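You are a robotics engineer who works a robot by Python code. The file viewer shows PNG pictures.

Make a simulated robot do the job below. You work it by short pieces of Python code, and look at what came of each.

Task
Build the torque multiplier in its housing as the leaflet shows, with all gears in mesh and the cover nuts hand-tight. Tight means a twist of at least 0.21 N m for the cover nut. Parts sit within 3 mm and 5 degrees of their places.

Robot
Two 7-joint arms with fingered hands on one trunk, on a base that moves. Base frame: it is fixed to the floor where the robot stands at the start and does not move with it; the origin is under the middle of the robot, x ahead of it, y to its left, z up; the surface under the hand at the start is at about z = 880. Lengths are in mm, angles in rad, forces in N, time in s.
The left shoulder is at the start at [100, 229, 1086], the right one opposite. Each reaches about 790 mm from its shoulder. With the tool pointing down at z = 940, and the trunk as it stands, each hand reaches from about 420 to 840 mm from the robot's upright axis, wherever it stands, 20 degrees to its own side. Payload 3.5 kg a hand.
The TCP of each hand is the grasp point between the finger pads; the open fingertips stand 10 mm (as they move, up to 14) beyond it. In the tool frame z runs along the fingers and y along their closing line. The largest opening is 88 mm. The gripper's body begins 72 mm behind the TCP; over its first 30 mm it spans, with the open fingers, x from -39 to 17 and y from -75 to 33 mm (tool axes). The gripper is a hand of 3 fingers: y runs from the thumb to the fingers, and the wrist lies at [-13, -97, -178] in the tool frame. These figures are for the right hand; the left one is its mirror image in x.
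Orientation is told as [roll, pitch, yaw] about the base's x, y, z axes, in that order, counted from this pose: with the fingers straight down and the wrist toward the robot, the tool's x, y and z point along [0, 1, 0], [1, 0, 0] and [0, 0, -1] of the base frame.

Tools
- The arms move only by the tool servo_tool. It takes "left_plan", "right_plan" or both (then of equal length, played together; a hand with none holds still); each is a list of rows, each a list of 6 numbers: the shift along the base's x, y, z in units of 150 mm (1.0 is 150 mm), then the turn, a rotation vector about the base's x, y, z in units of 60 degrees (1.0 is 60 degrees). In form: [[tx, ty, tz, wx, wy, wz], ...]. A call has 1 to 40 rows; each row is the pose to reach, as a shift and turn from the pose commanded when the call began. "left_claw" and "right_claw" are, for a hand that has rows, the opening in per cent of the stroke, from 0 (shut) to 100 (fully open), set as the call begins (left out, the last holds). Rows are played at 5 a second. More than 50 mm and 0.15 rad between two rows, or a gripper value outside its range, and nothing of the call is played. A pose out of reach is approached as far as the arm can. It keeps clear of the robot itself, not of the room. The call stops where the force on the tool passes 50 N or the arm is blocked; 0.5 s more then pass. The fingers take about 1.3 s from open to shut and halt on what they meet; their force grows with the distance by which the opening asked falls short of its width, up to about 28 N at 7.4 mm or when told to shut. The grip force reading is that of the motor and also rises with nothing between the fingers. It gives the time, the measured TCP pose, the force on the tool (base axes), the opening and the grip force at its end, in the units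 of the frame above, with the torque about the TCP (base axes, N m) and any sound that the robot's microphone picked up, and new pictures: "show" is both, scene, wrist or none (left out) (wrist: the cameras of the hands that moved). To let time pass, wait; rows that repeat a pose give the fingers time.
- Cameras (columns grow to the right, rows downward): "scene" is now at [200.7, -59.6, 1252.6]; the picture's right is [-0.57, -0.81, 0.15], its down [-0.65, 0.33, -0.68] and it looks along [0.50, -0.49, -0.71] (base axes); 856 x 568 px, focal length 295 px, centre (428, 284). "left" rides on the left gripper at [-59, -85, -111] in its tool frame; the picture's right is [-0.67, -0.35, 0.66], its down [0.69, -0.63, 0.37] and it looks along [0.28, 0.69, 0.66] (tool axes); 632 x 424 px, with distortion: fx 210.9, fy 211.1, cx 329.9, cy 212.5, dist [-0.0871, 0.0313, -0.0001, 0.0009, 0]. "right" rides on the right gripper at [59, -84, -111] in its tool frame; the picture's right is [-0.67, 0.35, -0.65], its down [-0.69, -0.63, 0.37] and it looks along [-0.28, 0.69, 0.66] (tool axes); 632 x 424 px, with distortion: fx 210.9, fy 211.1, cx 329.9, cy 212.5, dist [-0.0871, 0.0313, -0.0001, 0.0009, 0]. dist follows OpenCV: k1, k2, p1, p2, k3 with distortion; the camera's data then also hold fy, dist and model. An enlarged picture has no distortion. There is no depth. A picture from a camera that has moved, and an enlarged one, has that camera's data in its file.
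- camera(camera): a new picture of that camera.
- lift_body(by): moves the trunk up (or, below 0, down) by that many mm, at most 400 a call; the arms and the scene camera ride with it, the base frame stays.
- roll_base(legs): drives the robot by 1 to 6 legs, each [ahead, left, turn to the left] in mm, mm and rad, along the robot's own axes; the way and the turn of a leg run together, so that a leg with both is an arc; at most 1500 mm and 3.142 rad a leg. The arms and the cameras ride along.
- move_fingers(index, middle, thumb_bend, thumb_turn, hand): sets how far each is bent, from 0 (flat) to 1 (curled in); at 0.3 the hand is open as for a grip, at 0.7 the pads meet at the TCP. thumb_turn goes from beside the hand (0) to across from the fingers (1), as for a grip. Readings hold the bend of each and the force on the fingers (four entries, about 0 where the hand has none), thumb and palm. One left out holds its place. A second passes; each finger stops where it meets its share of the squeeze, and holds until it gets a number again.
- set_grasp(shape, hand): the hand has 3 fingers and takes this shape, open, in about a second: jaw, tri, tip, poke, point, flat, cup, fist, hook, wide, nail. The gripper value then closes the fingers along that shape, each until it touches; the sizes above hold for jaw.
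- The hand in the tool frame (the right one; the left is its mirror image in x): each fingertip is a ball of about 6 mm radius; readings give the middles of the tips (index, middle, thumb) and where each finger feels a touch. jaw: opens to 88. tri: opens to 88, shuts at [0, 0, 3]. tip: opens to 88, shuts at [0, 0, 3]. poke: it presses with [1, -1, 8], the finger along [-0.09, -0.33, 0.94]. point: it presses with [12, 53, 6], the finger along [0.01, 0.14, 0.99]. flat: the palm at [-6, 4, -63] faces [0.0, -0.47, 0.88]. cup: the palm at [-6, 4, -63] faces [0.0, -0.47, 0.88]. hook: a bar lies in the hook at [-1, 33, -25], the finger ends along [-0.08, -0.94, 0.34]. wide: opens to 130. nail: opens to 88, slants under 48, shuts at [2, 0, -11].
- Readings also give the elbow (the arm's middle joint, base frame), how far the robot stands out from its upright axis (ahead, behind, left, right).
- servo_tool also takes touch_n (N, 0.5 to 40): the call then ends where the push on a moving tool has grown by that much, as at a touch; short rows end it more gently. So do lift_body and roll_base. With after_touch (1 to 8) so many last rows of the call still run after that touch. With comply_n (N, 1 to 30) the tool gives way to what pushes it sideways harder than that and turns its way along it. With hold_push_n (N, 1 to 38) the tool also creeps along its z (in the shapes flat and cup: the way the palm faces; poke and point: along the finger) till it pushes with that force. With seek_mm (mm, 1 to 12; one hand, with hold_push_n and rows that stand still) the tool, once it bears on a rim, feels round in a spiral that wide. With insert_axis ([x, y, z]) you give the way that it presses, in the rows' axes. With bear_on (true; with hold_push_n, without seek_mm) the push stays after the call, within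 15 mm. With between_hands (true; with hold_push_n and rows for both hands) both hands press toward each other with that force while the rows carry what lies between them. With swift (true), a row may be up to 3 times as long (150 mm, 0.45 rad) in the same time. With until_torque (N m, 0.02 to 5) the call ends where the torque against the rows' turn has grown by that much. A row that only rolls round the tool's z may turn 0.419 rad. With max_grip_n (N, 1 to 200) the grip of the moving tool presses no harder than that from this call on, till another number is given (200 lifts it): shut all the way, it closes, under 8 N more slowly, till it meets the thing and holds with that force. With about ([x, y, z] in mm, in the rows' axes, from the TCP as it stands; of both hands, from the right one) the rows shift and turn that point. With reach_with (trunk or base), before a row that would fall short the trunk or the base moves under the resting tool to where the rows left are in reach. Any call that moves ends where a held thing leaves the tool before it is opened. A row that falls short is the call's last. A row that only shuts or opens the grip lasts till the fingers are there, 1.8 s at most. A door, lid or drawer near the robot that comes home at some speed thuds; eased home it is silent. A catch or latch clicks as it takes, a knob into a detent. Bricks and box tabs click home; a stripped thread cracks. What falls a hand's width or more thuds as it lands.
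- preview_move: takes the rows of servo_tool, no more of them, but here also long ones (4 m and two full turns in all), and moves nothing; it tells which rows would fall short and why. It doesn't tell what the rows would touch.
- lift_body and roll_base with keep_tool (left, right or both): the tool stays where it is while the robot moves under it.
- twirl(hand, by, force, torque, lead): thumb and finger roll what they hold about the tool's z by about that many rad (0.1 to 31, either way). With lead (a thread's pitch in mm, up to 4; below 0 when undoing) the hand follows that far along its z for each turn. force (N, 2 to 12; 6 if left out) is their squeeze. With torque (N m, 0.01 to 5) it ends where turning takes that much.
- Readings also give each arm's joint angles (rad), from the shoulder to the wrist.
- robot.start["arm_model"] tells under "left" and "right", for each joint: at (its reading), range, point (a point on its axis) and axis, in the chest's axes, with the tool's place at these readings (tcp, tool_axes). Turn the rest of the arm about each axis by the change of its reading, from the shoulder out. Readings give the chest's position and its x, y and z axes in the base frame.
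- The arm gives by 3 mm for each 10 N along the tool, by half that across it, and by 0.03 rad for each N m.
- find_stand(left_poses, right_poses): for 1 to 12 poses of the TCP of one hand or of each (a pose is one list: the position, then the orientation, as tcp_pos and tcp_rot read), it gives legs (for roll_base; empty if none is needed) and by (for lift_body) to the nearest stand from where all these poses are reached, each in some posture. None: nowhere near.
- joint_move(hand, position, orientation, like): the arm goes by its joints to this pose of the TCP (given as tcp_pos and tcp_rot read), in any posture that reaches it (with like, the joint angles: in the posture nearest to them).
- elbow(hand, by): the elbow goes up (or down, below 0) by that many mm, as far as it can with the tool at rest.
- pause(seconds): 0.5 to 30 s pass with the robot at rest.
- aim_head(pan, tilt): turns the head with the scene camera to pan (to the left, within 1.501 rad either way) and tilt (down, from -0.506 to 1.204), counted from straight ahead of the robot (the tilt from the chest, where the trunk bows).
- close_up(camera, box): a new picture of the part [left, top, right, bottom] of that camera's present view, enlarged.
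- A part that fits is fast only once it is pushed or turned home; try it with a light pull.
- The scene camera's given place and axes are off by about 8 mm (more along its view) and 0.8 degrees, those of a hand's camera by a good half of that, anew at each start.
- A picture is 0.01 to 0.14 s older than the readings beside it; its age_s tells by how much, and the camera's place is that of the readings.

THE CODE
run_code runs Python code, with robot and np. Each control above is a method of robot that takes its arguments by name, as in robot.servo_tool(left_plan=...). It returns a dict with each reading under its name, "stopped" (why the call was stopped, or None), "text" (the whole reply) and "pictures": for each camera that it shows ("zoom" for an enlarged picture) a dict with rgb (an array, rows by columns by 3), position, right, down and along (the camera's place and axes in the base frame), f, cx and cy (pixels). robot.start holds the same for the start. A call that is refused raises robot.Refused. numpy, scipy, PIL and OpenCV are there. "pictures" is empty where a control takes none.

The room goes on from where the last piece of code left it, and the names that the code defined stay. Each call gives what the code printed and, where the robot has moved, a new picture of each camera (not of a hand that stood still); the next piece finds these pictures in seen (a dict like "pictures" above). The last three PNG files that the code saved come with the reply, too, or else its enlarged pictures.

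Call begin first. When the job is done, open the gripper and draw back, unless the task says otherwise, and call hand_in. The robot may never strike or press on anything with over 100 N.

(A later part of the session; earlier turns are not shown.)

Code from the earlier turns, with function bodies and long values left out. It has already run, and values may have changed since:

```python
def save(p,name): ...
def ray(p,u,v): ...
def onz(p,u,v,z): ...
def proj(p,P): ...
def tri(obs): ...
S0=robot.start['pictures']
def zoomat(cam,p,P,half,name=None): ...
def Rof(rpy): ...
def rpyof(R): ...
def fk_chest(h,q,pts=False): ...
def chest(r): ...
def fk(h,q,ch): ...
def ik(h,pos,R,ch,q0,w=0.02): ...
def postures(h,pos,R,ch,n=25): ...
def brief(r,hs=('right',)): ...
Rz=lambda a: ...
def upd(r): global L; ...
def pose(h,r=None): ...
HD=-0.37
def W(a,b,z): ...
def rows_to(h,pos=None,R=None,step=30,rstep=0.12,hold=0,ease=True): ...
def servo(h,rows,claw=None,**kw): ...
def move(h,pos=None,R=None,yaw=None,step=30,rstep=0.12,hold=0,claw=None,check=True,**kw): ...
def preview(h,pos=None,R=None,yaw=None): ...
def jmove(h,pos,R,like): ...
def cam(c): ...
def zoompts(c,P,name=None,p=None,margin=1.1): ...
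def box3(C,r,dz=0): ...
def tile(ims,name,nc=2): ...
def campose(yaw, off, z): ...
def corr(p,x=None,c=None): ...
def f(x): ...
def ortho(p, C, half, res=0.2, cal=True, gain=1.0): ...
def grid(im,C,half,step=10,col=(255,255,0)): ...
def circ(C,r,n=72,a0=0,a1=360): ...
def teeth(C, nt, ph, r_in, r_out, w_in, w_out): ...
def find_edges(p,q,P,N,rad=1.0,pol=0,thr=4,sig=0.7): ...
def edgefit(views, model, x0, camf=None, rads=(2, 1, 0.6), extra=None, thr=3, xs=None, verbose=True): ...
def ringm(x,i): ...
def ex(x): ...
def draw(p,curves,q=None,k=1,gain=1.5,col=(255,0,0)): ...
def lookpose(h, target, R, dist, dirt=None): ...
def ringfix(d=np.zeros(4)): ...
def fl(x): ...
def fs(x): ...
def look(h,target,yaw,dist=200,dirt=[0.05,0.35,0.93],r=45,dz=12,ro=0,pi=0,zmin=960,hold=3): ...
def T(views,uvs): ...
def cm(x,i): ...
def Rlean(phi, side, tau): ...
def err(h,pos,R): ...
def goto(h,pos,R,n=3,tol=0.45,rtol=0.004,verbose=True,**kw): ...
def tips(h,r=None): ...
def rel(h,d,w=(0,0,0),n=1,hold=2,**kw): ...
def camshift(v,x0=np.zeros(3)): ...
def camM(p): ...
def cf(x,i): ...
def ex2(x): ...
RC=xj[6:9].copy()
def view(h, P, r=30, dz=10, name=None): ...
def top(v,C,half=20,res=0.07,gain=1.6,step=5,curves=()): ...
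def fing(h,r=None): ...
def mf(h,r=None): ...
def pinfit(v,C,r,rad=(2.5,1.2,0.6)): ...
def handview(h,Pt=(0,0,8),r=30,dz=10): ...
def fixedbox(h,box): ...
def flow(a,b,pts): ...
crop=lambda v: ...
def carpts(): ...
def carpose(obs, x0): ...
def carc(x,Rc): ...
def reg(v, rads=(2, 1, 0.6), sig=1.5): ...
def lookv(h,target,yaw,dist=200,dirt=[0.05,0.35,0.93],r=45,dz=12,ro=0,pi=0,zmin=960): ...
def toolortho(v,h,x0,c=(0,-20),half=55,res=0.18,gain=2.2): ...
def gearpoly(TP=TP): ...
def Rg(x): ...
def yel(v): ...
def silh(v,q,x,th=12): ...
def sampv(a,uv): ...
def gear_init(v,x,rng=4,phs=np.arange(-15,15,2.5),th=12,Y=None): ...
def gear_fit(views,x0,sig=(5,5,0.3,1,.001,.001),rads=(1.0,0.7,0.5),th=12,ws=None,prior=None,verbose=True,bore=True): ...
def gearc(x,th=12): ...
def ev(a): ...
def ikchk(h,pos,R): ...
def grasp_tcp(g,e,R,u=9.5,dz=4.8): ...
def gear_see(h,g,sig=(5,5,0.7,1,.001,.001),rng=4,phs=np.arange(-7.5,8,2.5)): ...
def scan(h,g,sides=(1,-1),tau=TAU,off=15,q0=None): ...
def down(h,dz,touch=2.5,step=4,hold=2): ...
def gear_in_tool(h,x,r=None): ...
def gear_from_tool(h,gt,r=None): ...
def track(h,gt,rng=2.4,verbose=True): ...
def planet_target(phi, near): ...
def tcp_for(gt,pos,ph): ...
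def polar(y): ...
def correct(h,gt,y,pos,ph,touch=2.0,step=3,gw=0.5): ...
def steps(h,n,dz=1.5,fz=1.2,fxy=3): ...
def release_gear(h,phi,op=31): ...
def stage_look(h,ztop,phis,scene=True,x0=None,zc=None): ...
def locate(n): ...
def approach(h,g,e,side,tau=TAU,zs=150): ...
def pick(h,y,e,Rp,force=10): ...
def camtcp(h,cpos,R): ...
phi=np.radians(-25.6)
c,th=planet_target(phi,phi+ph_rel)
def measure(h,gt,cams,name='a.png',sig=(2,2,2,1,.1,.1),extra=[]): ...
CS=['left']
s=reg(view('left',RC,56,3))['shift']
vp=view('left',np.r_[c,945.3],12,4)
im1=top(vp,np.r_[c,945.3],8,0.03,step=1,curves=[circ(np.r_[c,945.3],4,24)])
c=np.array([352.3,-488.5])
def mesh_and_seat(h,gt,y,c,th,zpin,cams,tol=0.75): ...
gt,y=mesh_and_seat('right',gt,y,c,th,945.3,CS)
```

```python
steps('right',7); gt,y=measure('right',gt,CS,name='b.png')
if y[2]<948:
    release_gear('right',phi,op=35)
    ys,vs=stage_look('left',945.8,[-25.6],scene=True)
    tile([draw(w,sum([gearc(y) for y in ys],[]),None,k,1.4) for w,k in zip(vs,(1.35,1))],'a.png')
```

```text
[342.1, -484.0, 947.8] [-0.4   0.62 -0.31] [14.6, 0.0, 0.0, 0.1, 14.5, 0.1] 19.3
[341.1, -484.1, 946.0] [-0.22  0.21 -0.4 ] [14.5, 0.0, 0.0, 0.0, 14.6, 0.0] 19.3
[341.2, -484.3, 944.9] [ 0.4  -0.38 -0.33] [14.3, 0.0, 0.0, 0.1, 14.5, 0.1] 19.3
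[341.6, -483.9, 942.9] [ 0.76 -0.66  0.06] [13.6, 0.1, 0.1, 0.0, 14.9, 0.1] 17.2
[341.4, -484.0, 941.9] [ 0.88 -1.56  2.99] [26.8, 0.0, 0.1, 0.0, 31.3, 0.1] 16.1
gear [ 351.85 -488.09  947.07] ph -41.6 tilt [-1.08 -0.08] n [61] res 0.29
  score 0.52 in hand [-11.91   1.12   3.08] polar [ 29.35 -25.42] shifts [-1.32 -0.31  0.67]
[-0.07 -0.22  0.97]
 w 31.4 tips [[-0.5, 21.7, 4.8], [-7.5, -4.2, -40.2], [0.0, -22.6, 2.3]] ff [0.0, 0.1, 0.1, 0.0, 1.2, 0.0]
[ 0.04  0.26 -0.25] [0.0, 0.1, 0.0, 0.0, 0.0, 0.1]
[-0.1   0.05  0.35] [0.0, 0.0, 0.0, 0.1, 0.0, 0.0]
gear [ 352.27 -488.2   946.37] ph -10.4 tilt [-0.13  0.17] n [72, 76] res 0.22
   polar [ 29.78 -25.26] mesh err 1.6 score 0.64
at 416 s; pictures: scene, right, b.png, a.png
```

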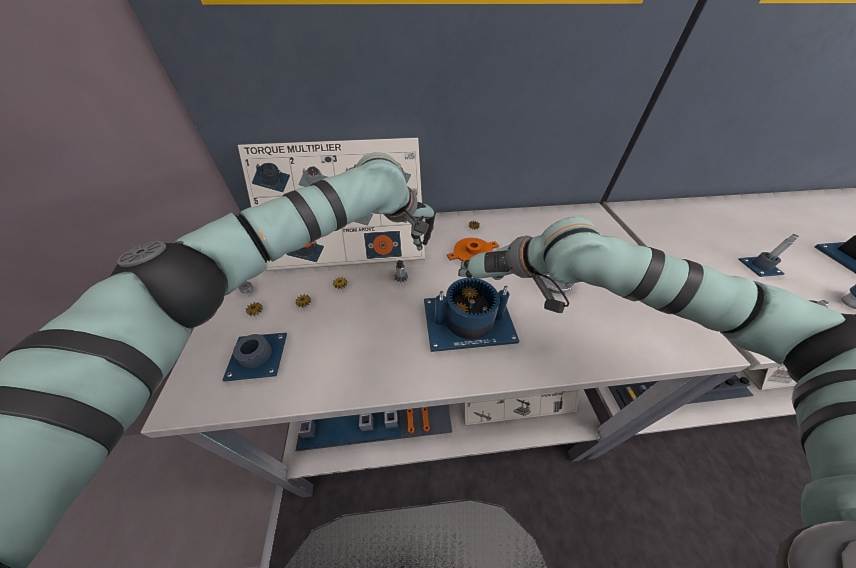

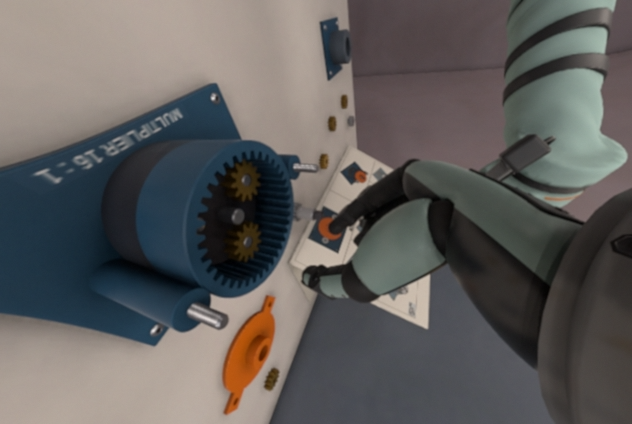

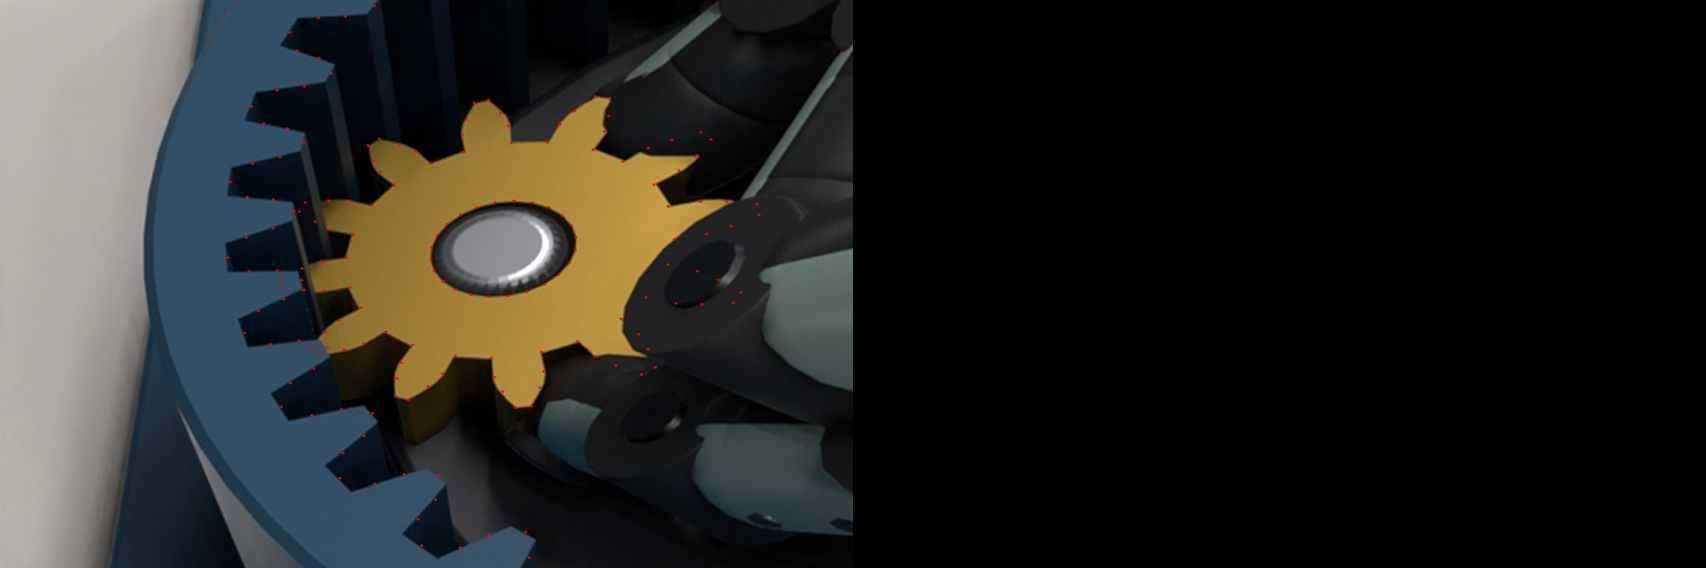

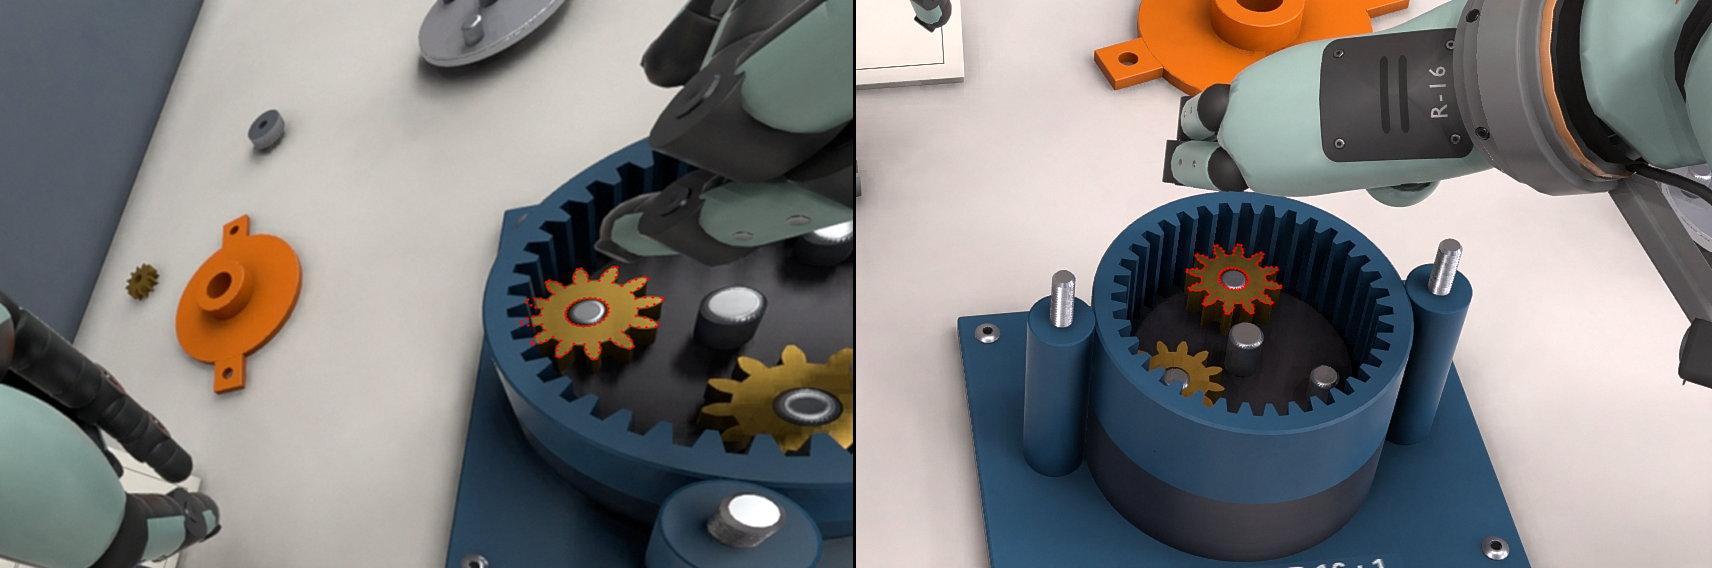

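```python
Rr=Rof([0,0,np.radians(45)]); tr=camtcp('right',[285,-600,1140],Rr); print(tr)
move('right',[260,-620,1080],Rr)
move('left',[430,-250,1100],yaw=np.radians(-40))
q0=corr(S0['scene'],c='scene'); p=cam('scene'); p['cam']='scene'; q1=corr(p)
LF={}
for n,a_,b_ in [('bl',(247,241),(265,269)),('br',(463,233),(424.5,258.5)),('tl',(211.5,44),(238.5,146)),('tr',(467.5,76),(418,138))]:
    LF[n]=tri([(q0,*a_),(q1,*b_)]); print(n,LF[n], Rz(-HD)@(LF[n][0]-[-91.8,-150.5,0]))
GG={}
for n in ('g1','g2','g3','g4'): GG[n],v=locate(n); print(Rz(-HD)@(GG[n][:3]-[-91.8,-150.5,0]))
scan('left',GG['g3'],sides=(1,)); print(); scan('left',GG['g2'],sides=(1,))
```

```text
[ 386.4  -582.18 1029.  ]
bl (array([697.27, -90.32, 891.93]), [0.300052264134814, 0.30005226413493036]) [713.91 341.45 891.93]
br (array([ 546.08, -474.95,  894.02]), [1.2992014190247438, 1.2992014190249384]) [712.04 -71.83 894.02]
tl (array([ 831.98, -142.53, 1144.86]), [1.5864239654459429, 1.58642396544581]) [ 858.38  341.48 1144.86]
tr (array([ 691.4 , -531.87, 1143.75]), [0.4650110786367025, 0.46501107863672625]) [ 868.11  -72.34 1143.75]
gear [575.74 -51.21 893.27] ph -13.5 tilt [-0.  0.] n [89] res 0.20
g1 score 0.75
[586.46 333.96 893.27]
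gear [ 549.36 -156.38  893.27] ph 4.8 tilt [0. 0.] n [87] res 0.17
g2 score 0.82
[599.9  226.38 893.27]
gear [ 566.9  -250.02  893.27] ph -6.8 tilt [-0.  0.] n [90] res 0.18
g3 score 0.77
[650.11 145.41 893.27]
gear [ 619.95 -683.81  893.26] ph 9.1 tilt [0. 0.] n [89] res 0.21
g4 score 0.50
[ 856.44 -239.84  893.26]
side 1 k -4 e -112 [ 0.91  0.59 -0.69  1.06  1.35 -0.85  0.74] m 0.99 elbow [ 304.   77. 1068.]
side 1 k -3 e -82 [ 0.73  0.39 -0.42  1.32  0.59 -1.21  1.59] m 0.79 elbow [ 259.   54. 1009.]
side 1 k -2 e -52 [ 0.73  0.1  -0.28  1.27  0.14 -1.57  2.14] m 0.50 elbow [226. -19. 991.]

side 1 k -5 e -130 [ 0.76  0.58 -0.23  1.01  1.66 -1.31  0.18] m 0.98 elbow [ 282.  103. 1041.]
side 1 k -4 e -100 [ 0.67  0.83 -0.62  1.45  1.12 -0.89  1.15] m 1.06 elbow [ 270.  172. 1057.]
side 1 k -3 e -70 [ 0.48  0.36 -0.19  1.62  0.49 -1.42  1.66] m 0.77 elbow [205.  90. 965.]
side 1 k -2 e -40 [ 0.53  0.08 -0.12  1.54  0.06 -1.74  2.16] m 0.48 elbow [183.   7. 956.]
at 420 s; pictures: scene, right, left, 656_zoom.png, 658_zoom.png, 660_zoom.png
```

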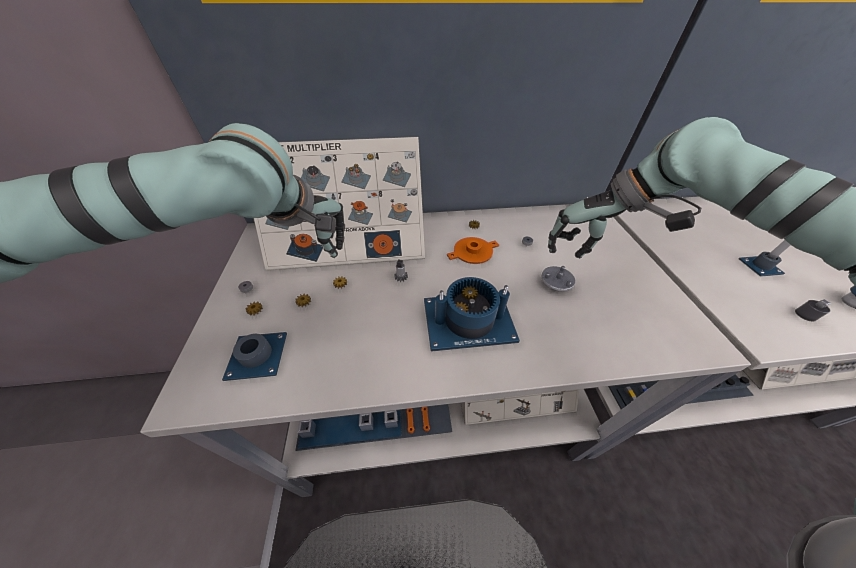

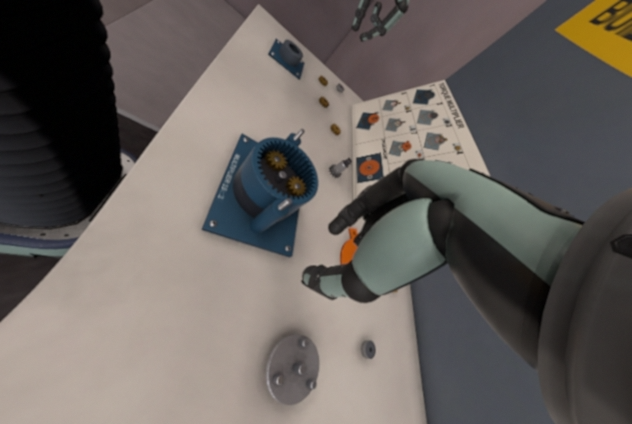

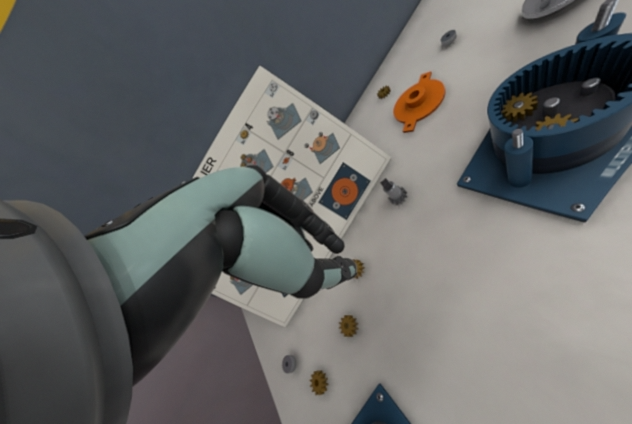

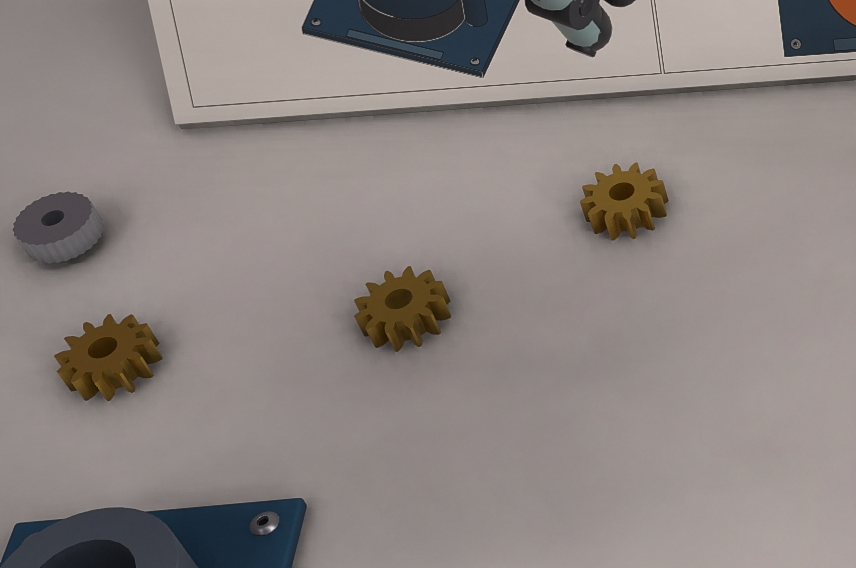

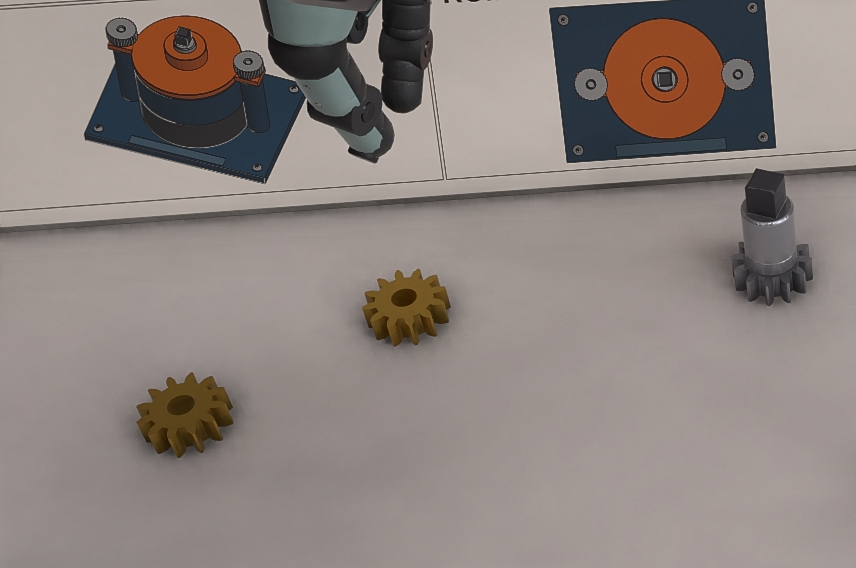

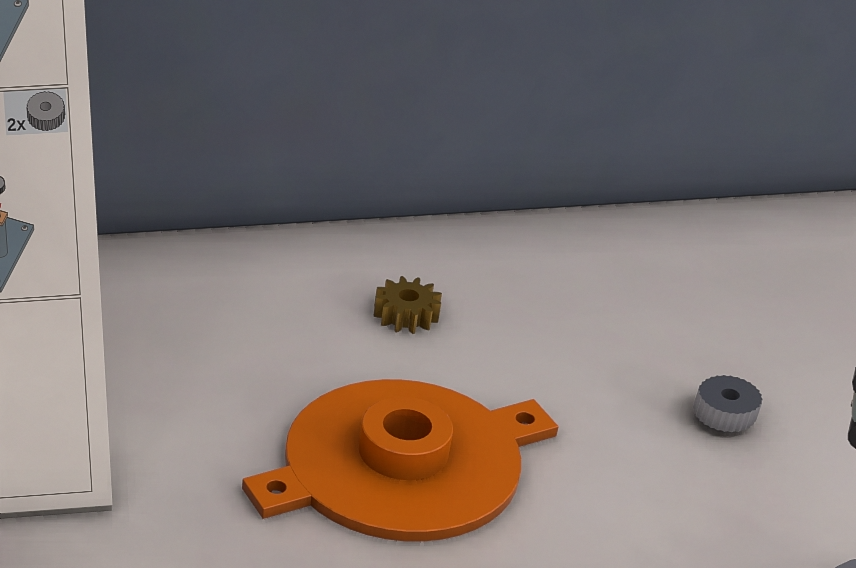

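```python
def pick(h,y,e,Rp,force=11):
    t=grasp_tcp(y,e,Rp); d=t-pose(h)[0]; print(d)
    r=rel(h,(d[0],d[1],-6),n=2,touch_n=2.5); r=down(h,-d[2]-6+4,touch=1.5,step=2); print(r[h+'_tcp_pos'],bool(r['stopped']))
    r=rel(h,(0,0,0.5)); y1,v1=gear_see(h,y); d=grasp_tcp(y1,e,Rp)-pose(h)[0]; print('left to go',d); assert abs(d[2])<2.8
    if np.hypot(d[0],d[1])>1.0: r=rel(h,(d[0],d[1],0)); y1,v1=gear_see(h,y); print('left to go',grasp_tcp(y1,e,Rp)-pose(h)[0])
    r=servo(h,[[0]*6]*7,claw=0,max_grip_n=force); fing(h)
    if r[h+'_gripper_force']<8: r=servo(h,[[0]*6]*5,claw=0,max_grip_n=22); fing(h)
    y2,v2=gear_see(h,y1,sig=(3,3,1,1,.1,.1)); gt=gear_in_tool(h,y2)
    assert 15<r[h+'_gripper_width']<25,r[h+'_gripper_width']
    r=rel(h,(0,0,15),n=5,hold=3); gt,y,v=track(h,gt); print(gt[0]); fing(h)
    tile([draw(v2,gearc(y2),None,1.35,1.2),draw(v,gearc(y),None,1.35,1.2)],'a.png'); return gt,y
g=GG['g3']; e=g[3]+np.radians(15-120); y,Rp,v=approach('left',g,e,+1); save(draw(v,gearc(y)),'a.png')
e=y[3]+np.radians(15-120); gt,y=pick('left',y,e,Rp)
```

```text
[1.063, 0.747, -1.052, 1.138, 1.475, -0.679, 0.876]
score 0.7219296785273167
gear [ 568.04 -249.45  892.84] ph -6.8 tilt [-0. -0.] n [74] res 0.24
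[  2.04   3.33 -20.  ]
[572.7, -236.6, 891.5] True
score 0.96 gear [ 567.69 -247.77  893.15] ph -7.0 tilt [-0.01 -0.01] n [88] res 0.36
left to go [-0.51 -1.19 -1.18]
score 0.96 gear [ 568.02 -248.92  892.62] ph -6.8 tilt [-0.01 -0.01] n [88] res 0.38
left to go [ 0.52 -0.24 -1.41]
 w 21.3 tips [[0.1, 15.9, 3.3], [7.8, -2.6, -47.4], [0.0, -17.5, 1.7]] ff [4.6, 0.0, 0.1, 0.0, 4.5, 0.0]
 w 20.3 tips [[0.1, 15.9, 3.3], [7.0, -2.2, -49.2], [0.2, -16.0, 1.9]] ff [9.9, 0.1, 0.1, 0.0, 9.9, 0.1]
score 0.75 gear [ 567.33 -249.25  892.53] ph -7.6 tilt [-0.13 -0.17] n [76] res 0.32
gear [ 567.49 -251.24  907.45] ph -7.9 tilt [ 2.51 -1.18] n [73] res 0.30
[-10.5   -0.24   4.9 ]
 w 20.3 tips [[0.1, 15.9, 3.3], [7.0, -2.2, -49.2], [0.2, -16.0, 1.9]] ff [10.0, 0.0, 0.1, 0.0, 10.1, 0.0]
at 437 s; pictures: scene, left, a.png
```

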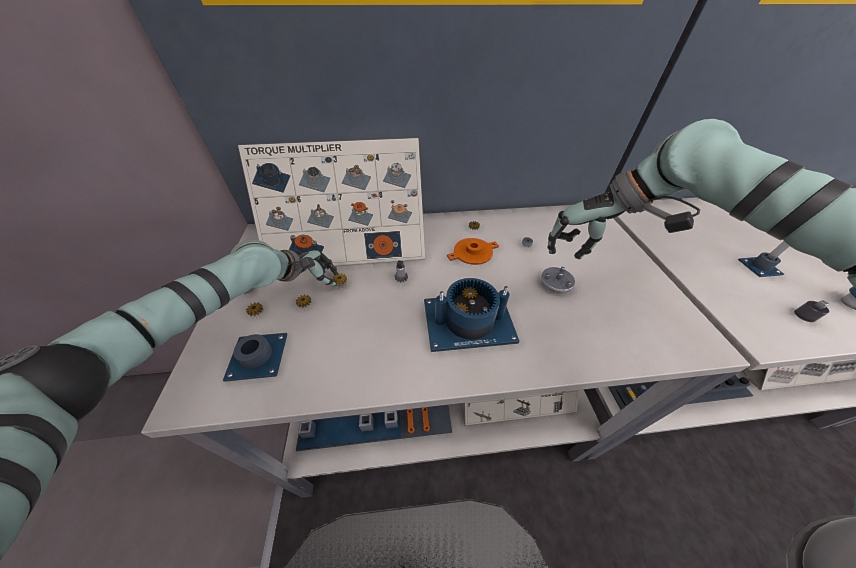

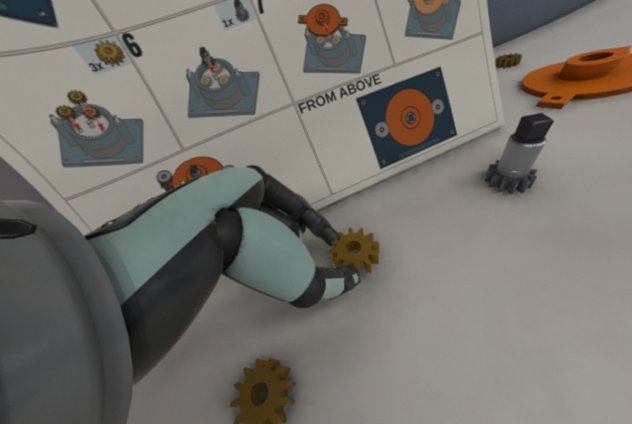

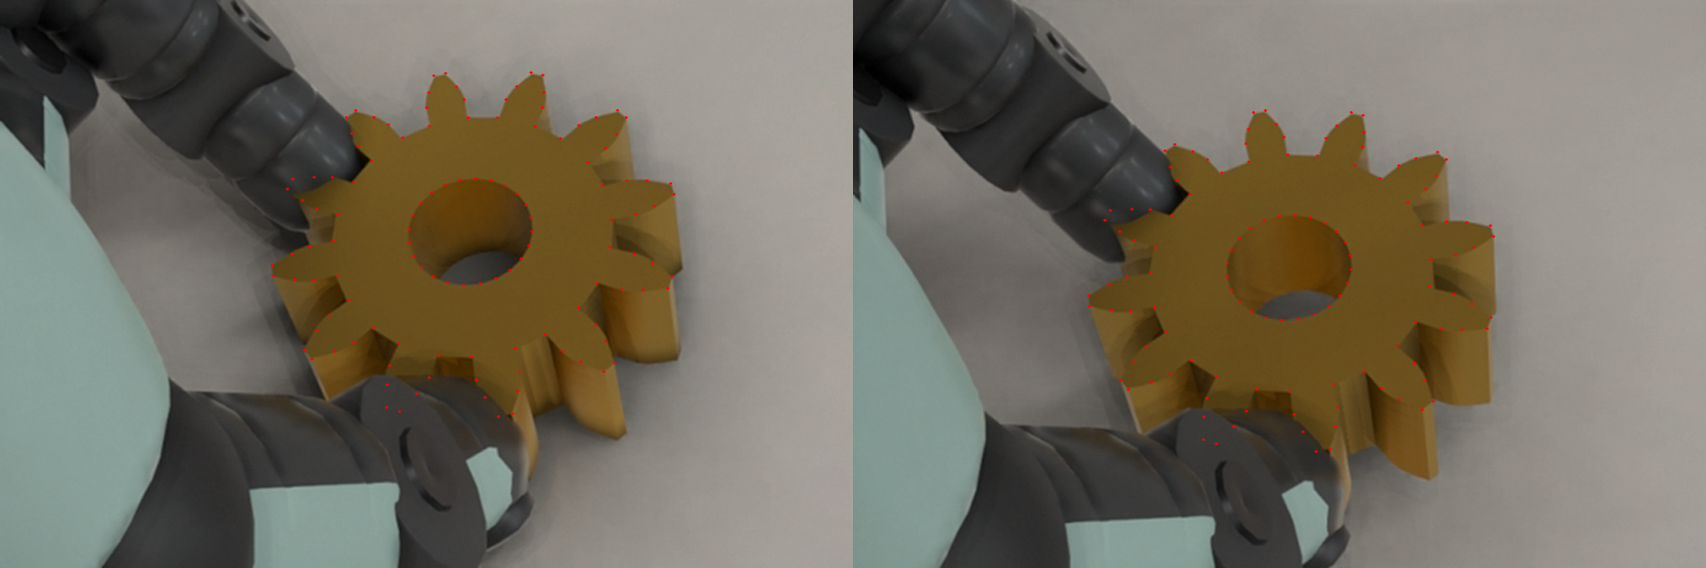

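```python
def carry(h,gt,y,e,phi,ztop=991,zs=1035):
    c,th=planet_target(phi,phi+y[3]-e); print(c,np.degrees(th))
    t,Rt=tcp_for(gt,np.r_[c-5.5*ev(phi)[:2],ztop],th); ikchk(h,t,Rt)
    p=pose(h)[0]; r=move(h,[p[0],p[1],zs],step=12)
    pv=preview(h,[t[0],t[1],zs],Rt); assert pv.startswith('every'),pv
    r=move(h,[t[0],t[1],zs],Rt,step=14,rstep=0.06,hold=1); r=down(h,pose(h)[0][2]-t[2]); brief(r,(h,)); print(r[h+'_joint angles']); fing(h)
    return c,th
phi=np.radians(-145.5); c,th=carry('left',gt,y,e,phi)
CS=['left','scene']; pinc=[circ(np.r_[c,945.3],3.6,24)]
gt,y=measure('left',gt,CS+['right'],extra=pinc)
```

```text
[ 300.62 -492.49] -41.465550974451986
ik [ 1.28  0.28 -1.08  1.26  1.49 -0.92  0.97] 0.0 margin 0.68 elbow [ 307.56  -58.35 1128.7 ]
t=449 stopped=None 
 left pos [317.9, -480.8, 988.4] rot [-0.567, 0.0, -0.964] F [-0.1, -0.8, -0.1] M [-0.01, 0.0, -0.01] w 18.4 gf 9.9 left joints allow a turn about the tool's z of: [1.047, -1.571]
[1.3, 0.316, -1.129, 1.297, 1.496, -0.883, 0.995]
 w 18.4 tips [[0.1, 15.9, 3.3], [7.0, -2.2, -49.2], [-0.3, -16.1, 3.4]] ff [10.0, 0.1, 0.0, 0.1, 10.4, 0.1]
gear [ 307.04 -487.4   989.64] ph -41.1 tilt [ 0.16 -2.41] n [70, 78, 73] res 0.39
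  score 0.72 in hand [-10.13  -0.07   5.99] polar [  21.83 -146.95] shifts [-1.15  0.06  0.86] [ 0.12 -0.35 -0.2 ] [ 1.49 -0.57 -0.35]
at 449 s; pictures: scene, left, a.png
```

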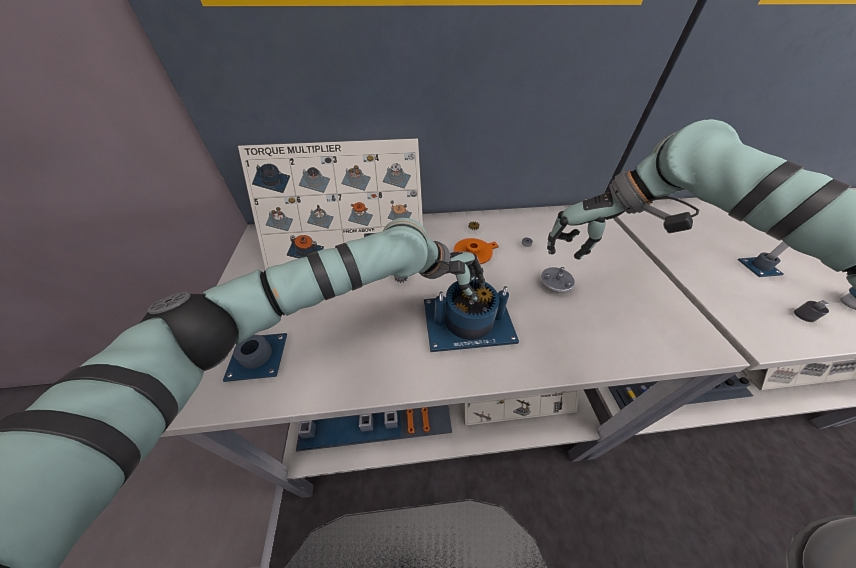

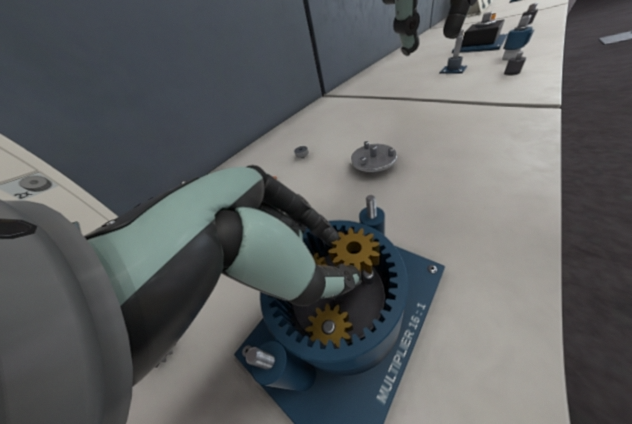

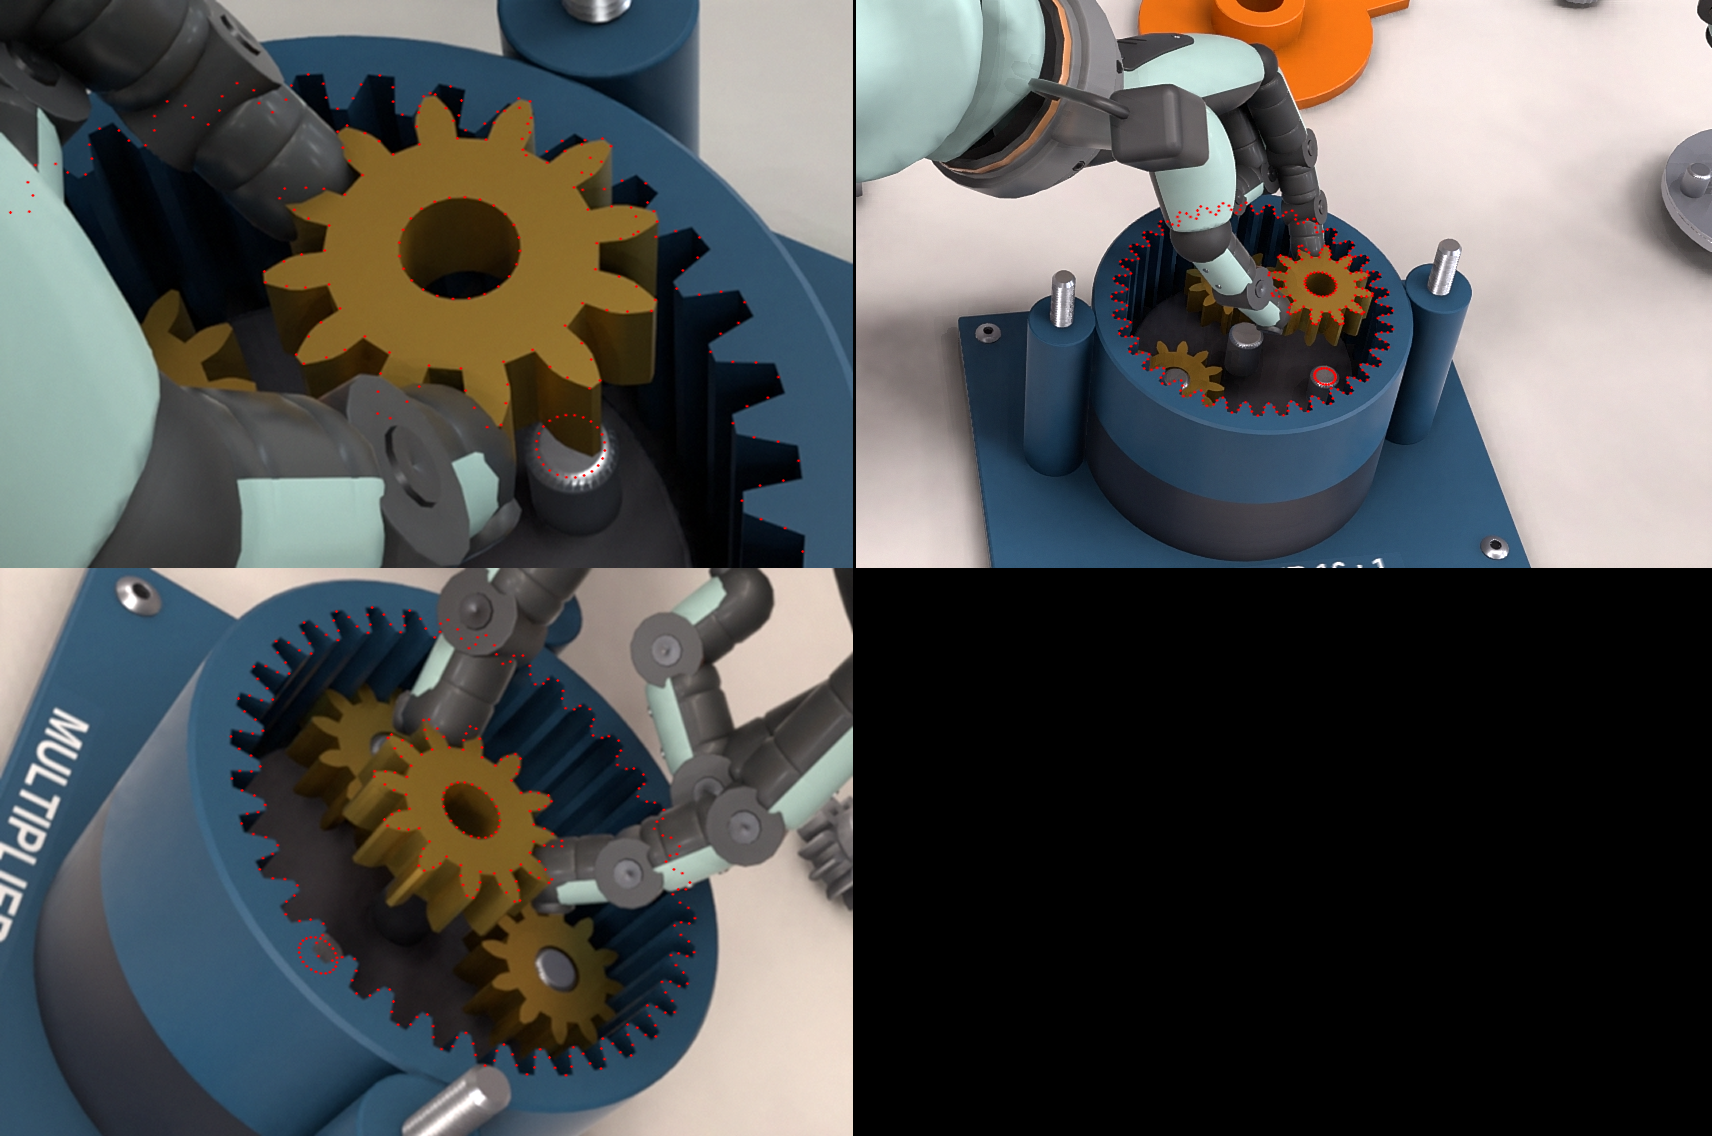

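```python
r=correct('left',gt,y,np.r_[c-5.5*ev(phi)[:2],977],th,gw=0.9); gt,y=measure('left',gt,CS)
assert not r['stopped']
r=correct('left',gt,y,np.r_[c-5.5*ev(phi)[:2],964],th); gt,y=measure('left',gt,CS)
assert not r['stopped']
gt,y=mesh_and_seat('left',gt,y,c,th,945.5,CS)
```

```text
correct d [ -1.87  -2.04 -13.03] w [-0.14  2.17 -0.37]
  -> None [ 0.37  0.09 -0.53] [10.3, 0.1, 0.0, 0.1, 10.8, 0.0]
gear [ 305.11 -489.03  977.07] ph -41.1 tilt [0.44 0.99] n [71, 76] res 0.34
  score 0.68 in hand [-10.43   0.02   5.75] polar [  24.34 -146.21] shifts [0.87 0.69 0.37] [ 0.2  -0.35 -0.23]
correct d [  0.07  -0.38 -13.01] w [-0.22 -0.49 -0.19]
  -> None [-0.09  0.3  -0.4 ] [10.5, 0.0, 0.0, 0.0, 10.8, 0.0]
gear [ 305.44 -489.93  964.63] ph -41.2 tilt [0.38 0.47] n [71, 67] res 0.32
  score 0.70 in hand [-10.35   0.13   5.88] polar [  24.58 -144.04] shifts [-0.63  0.56  0.64] [ 0.2  -0.26 -0.22]
correct d [-4.8  -2.59 -4.11] w [-0.19 -0.23 -0.14]
  -> None [-0.2   0.08 -0.27] [10.4, 0.0, 0.0, 0.0, 10.8, 0.0]
gear [ 301.87 -492.46  960.47] ph -41.5 tilt [ 0.32 -0.27] n [68, 58] res 0.32
  score 0.67 in hand [-10.38   0.05   5.78] polar [  28.96 -144.13] shifts [0.17 1.17 0.9 ] [ 0.15 -0.26 -0.17]
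  off [1.31 0.09]
correct d [-1.26 -0.02 -0.01] w [-0.16  0.13  0.03]
  -> None [-0.35  0.17 -0.72] [10.4, 0.0, 0.0, 0.1, 10.9, 0.0]
gear [ 299.91 -493.07  960.75] ph -41.7 tilt [-0.03  0.11] n [62, 52] res 0.31
  score 0.54 in hand [-10.37   0.01   5.73] polar [  30.91 -145.34] shifts [-0.4  -0.19  1.79] [ 0.19 -0.37 -0.29]
  off [-0.72 -0.59]
correct d [ 0.69  0.6  -0.24] w [ 0.01 -0.05  0.1 ]
  -> None [ 0.2  -0.37 -0.53] [10.7, 0.0, 0.0, 0.0, 10.6, 0.0]
gear [ 299.98 -492.25  960.87] ph -41.3 tilt [0.04 0.31] n [60, 54] res 0.37
  score 0.56 in hand [-10.47   0.16   5.77] polar [  30.39 -146.55] shifts [-0.14  0.22  1.88] [ 0.08 -0.26 -0.13]
  off [-0.7   0.25]
[310.1, -485.5, 958.0] [ 0.05 -0.19 -0.58] [10.4, 0.0, 0.1, 0.1, 10.8, 0.0] 19.2
[309.4, -486.3, 958.2] [ 0.16 -0.25 -0.55] [10.7, 0.0, 0.1, 0.0, 10.7, 0.0] 19.2
[309.9, -486.5, 954.9] [ 0.22 -0.41 -0.4 ] [10.8, 0.0, 0.0, 0.0, 10.7, 0.0] 19.2
[311.0, -483.8, 952.3] [ 0.08 -0.59 -0.35] [10.6, 0.0, 0.0, 0.0, 10.5, 0.0] 19.2
[310.5, -485.7, 951.4] [-0.12 -0.02 -0.32] [10.1, 0.0, 0.1, 0.0, 11.0, 0.0] 19.2
gear [ 300.85 -492.68  953.93] ph -41.3 tilt [0.   0.17] n [64, 51] res 0.29
  score 0.58 in hand [-10.5    0.09   5.83] polar [  29.92 -144.94] shifts [ 0.21 -0.23  1.38] [ 0.11 -0.29 -0.19]
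  off [ 0.23 -0.19]
at 461 s; pictures: scene, left, a.png
```

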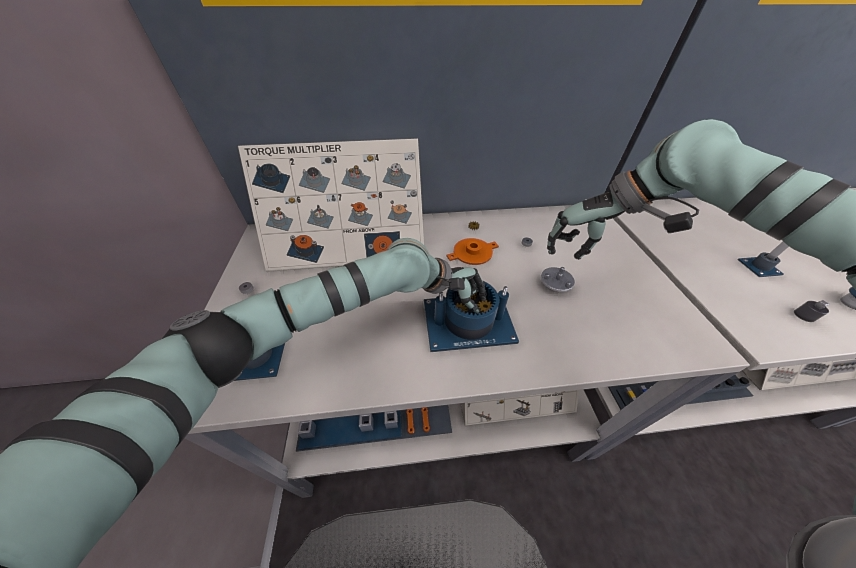

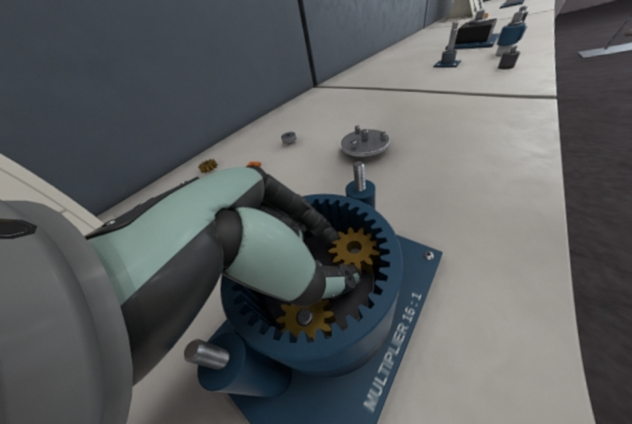

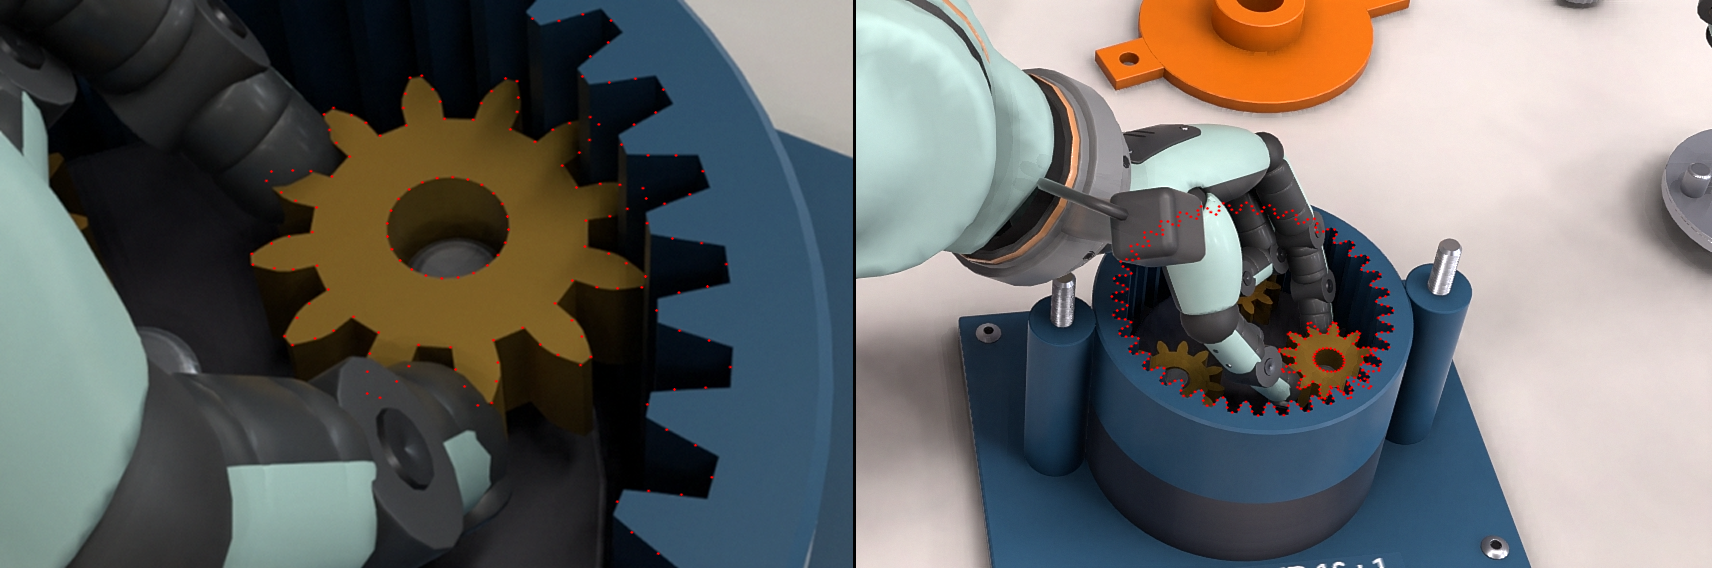

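```python
steps('left',7); gt,y=measure('left',gt,CS,name='b.png')
assert y[2]<948.5
release_gear('left',phi,op=35)
move('left',W(450,150,1120),yaw=HD-0.6)
move('right',[290,-560,1080],yaw=HD+0.5)
def topview(h='right'):
    R=Rz(HD+0.3)@Rof([0,np.radians(25),0]); t=lookpose(h,RC-[0,0,10],R,200,[0.05,0.35,0.93]); move(h,t,R,hold=3,step=20)
servo('right',[[0]*6]*2,claw=10); topview()
ys,vs=stage_look('right',946.2,[94.5,-25.5,-145.5])
tile([draw(w,sum([gearc(y) for y in ys],[]),None,k,1.2) for w,k in zip(vs,(1.35,1))],'a.png')
```

```text
[310.0, -485.5, 949.6] [ 0.12  0.2  -0.62] [10.3, 0.0, 0.0, 0.0, 10.8, 0.0] 19.2
[311.0, -485.1, 948.3] [ 0.83 -0.36  0.21] [10.7, 0.0, 0.0, 0.1, 10.7, 0.1] 19.2
[310.2, -486.6, 947.7] [ 0.59 -0.1  -0.25] [10.4, 0.0, 0.1, 0.0, 10.9, 0.0] 19.2
[310.4, -485.9, 946.3] [ 0.26  0.31 -0.65] [10.4, 0.0, 0.0, 0.0, 10.9, 0.0] 19.2
[311.3, -485.5, 946.0] [ 0.06 -0.05 -0.79] [10.5, 0.0, 0.1, 0.0, 10.9, 0.1] 19.2
[309.6, -485.2, 944.0] [-0.18 -1.18  0.6 ] [11.0, 0.0, 0.0, 0.0, 10.4, 0.0] 19.2
[309.8, -486.3, 944.6] [ 1.88 -1.27  3.53] [24.6, 0.0, 0.0, 0.0, 23.8, 0.0] 18.1
gear [ 301.34 -492.95  946.68] ph -43.0 tilt [0.3  0.98] n [61, 42] res 0.31
  score 0.60 in hand [-9.61  1.35  4.73] polar [  29.67 -143.98] shifts [-0.41  0.39  0.52] [ 0.21 -0.24 -0.07]
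[ 0.07 -0.13  2.25]
 w 25.3 tips [[-0.2, 19.7, 3.1], [6.2, -2.8, -43.1], [0.4, -17.9, 1.9]] ff [1.9, 0.1, 0.1, 0.0, 1.0, 0.1]
[ 0.15 -0.11  0.05] [0.0, 0.0, 0.0, 0.0, 0.1, 0.0]
[-0.23 -0.47  0.43] [0.1, 0.0, 0.0, 0.1, 0.1, 0.0]
gear [ 322.51 -445.24  946.34] ph -11.9 tilt [-0.19 -0.11] n [78, 38] res 0.35
   polar [30.39 95.34] mesh err 1.3 score 0.71
gear [ 352.17 -487.68  946.45] ph -12.5 tilt [0.12 0.21] n [138, 81] res 0.36
   polar [ 29.47 -24.41] mesh err 1.1 score 0.61
gear [ 300.61 -492.52  946.39] ph -11.1 tilt [0.37 0.02] n [85, 52] res 0.38
   polar [  30.02 -145.46] mesh err 0.5 score 0.65
at 482 s; pictures: scene, right, left, b.png, a.png
```

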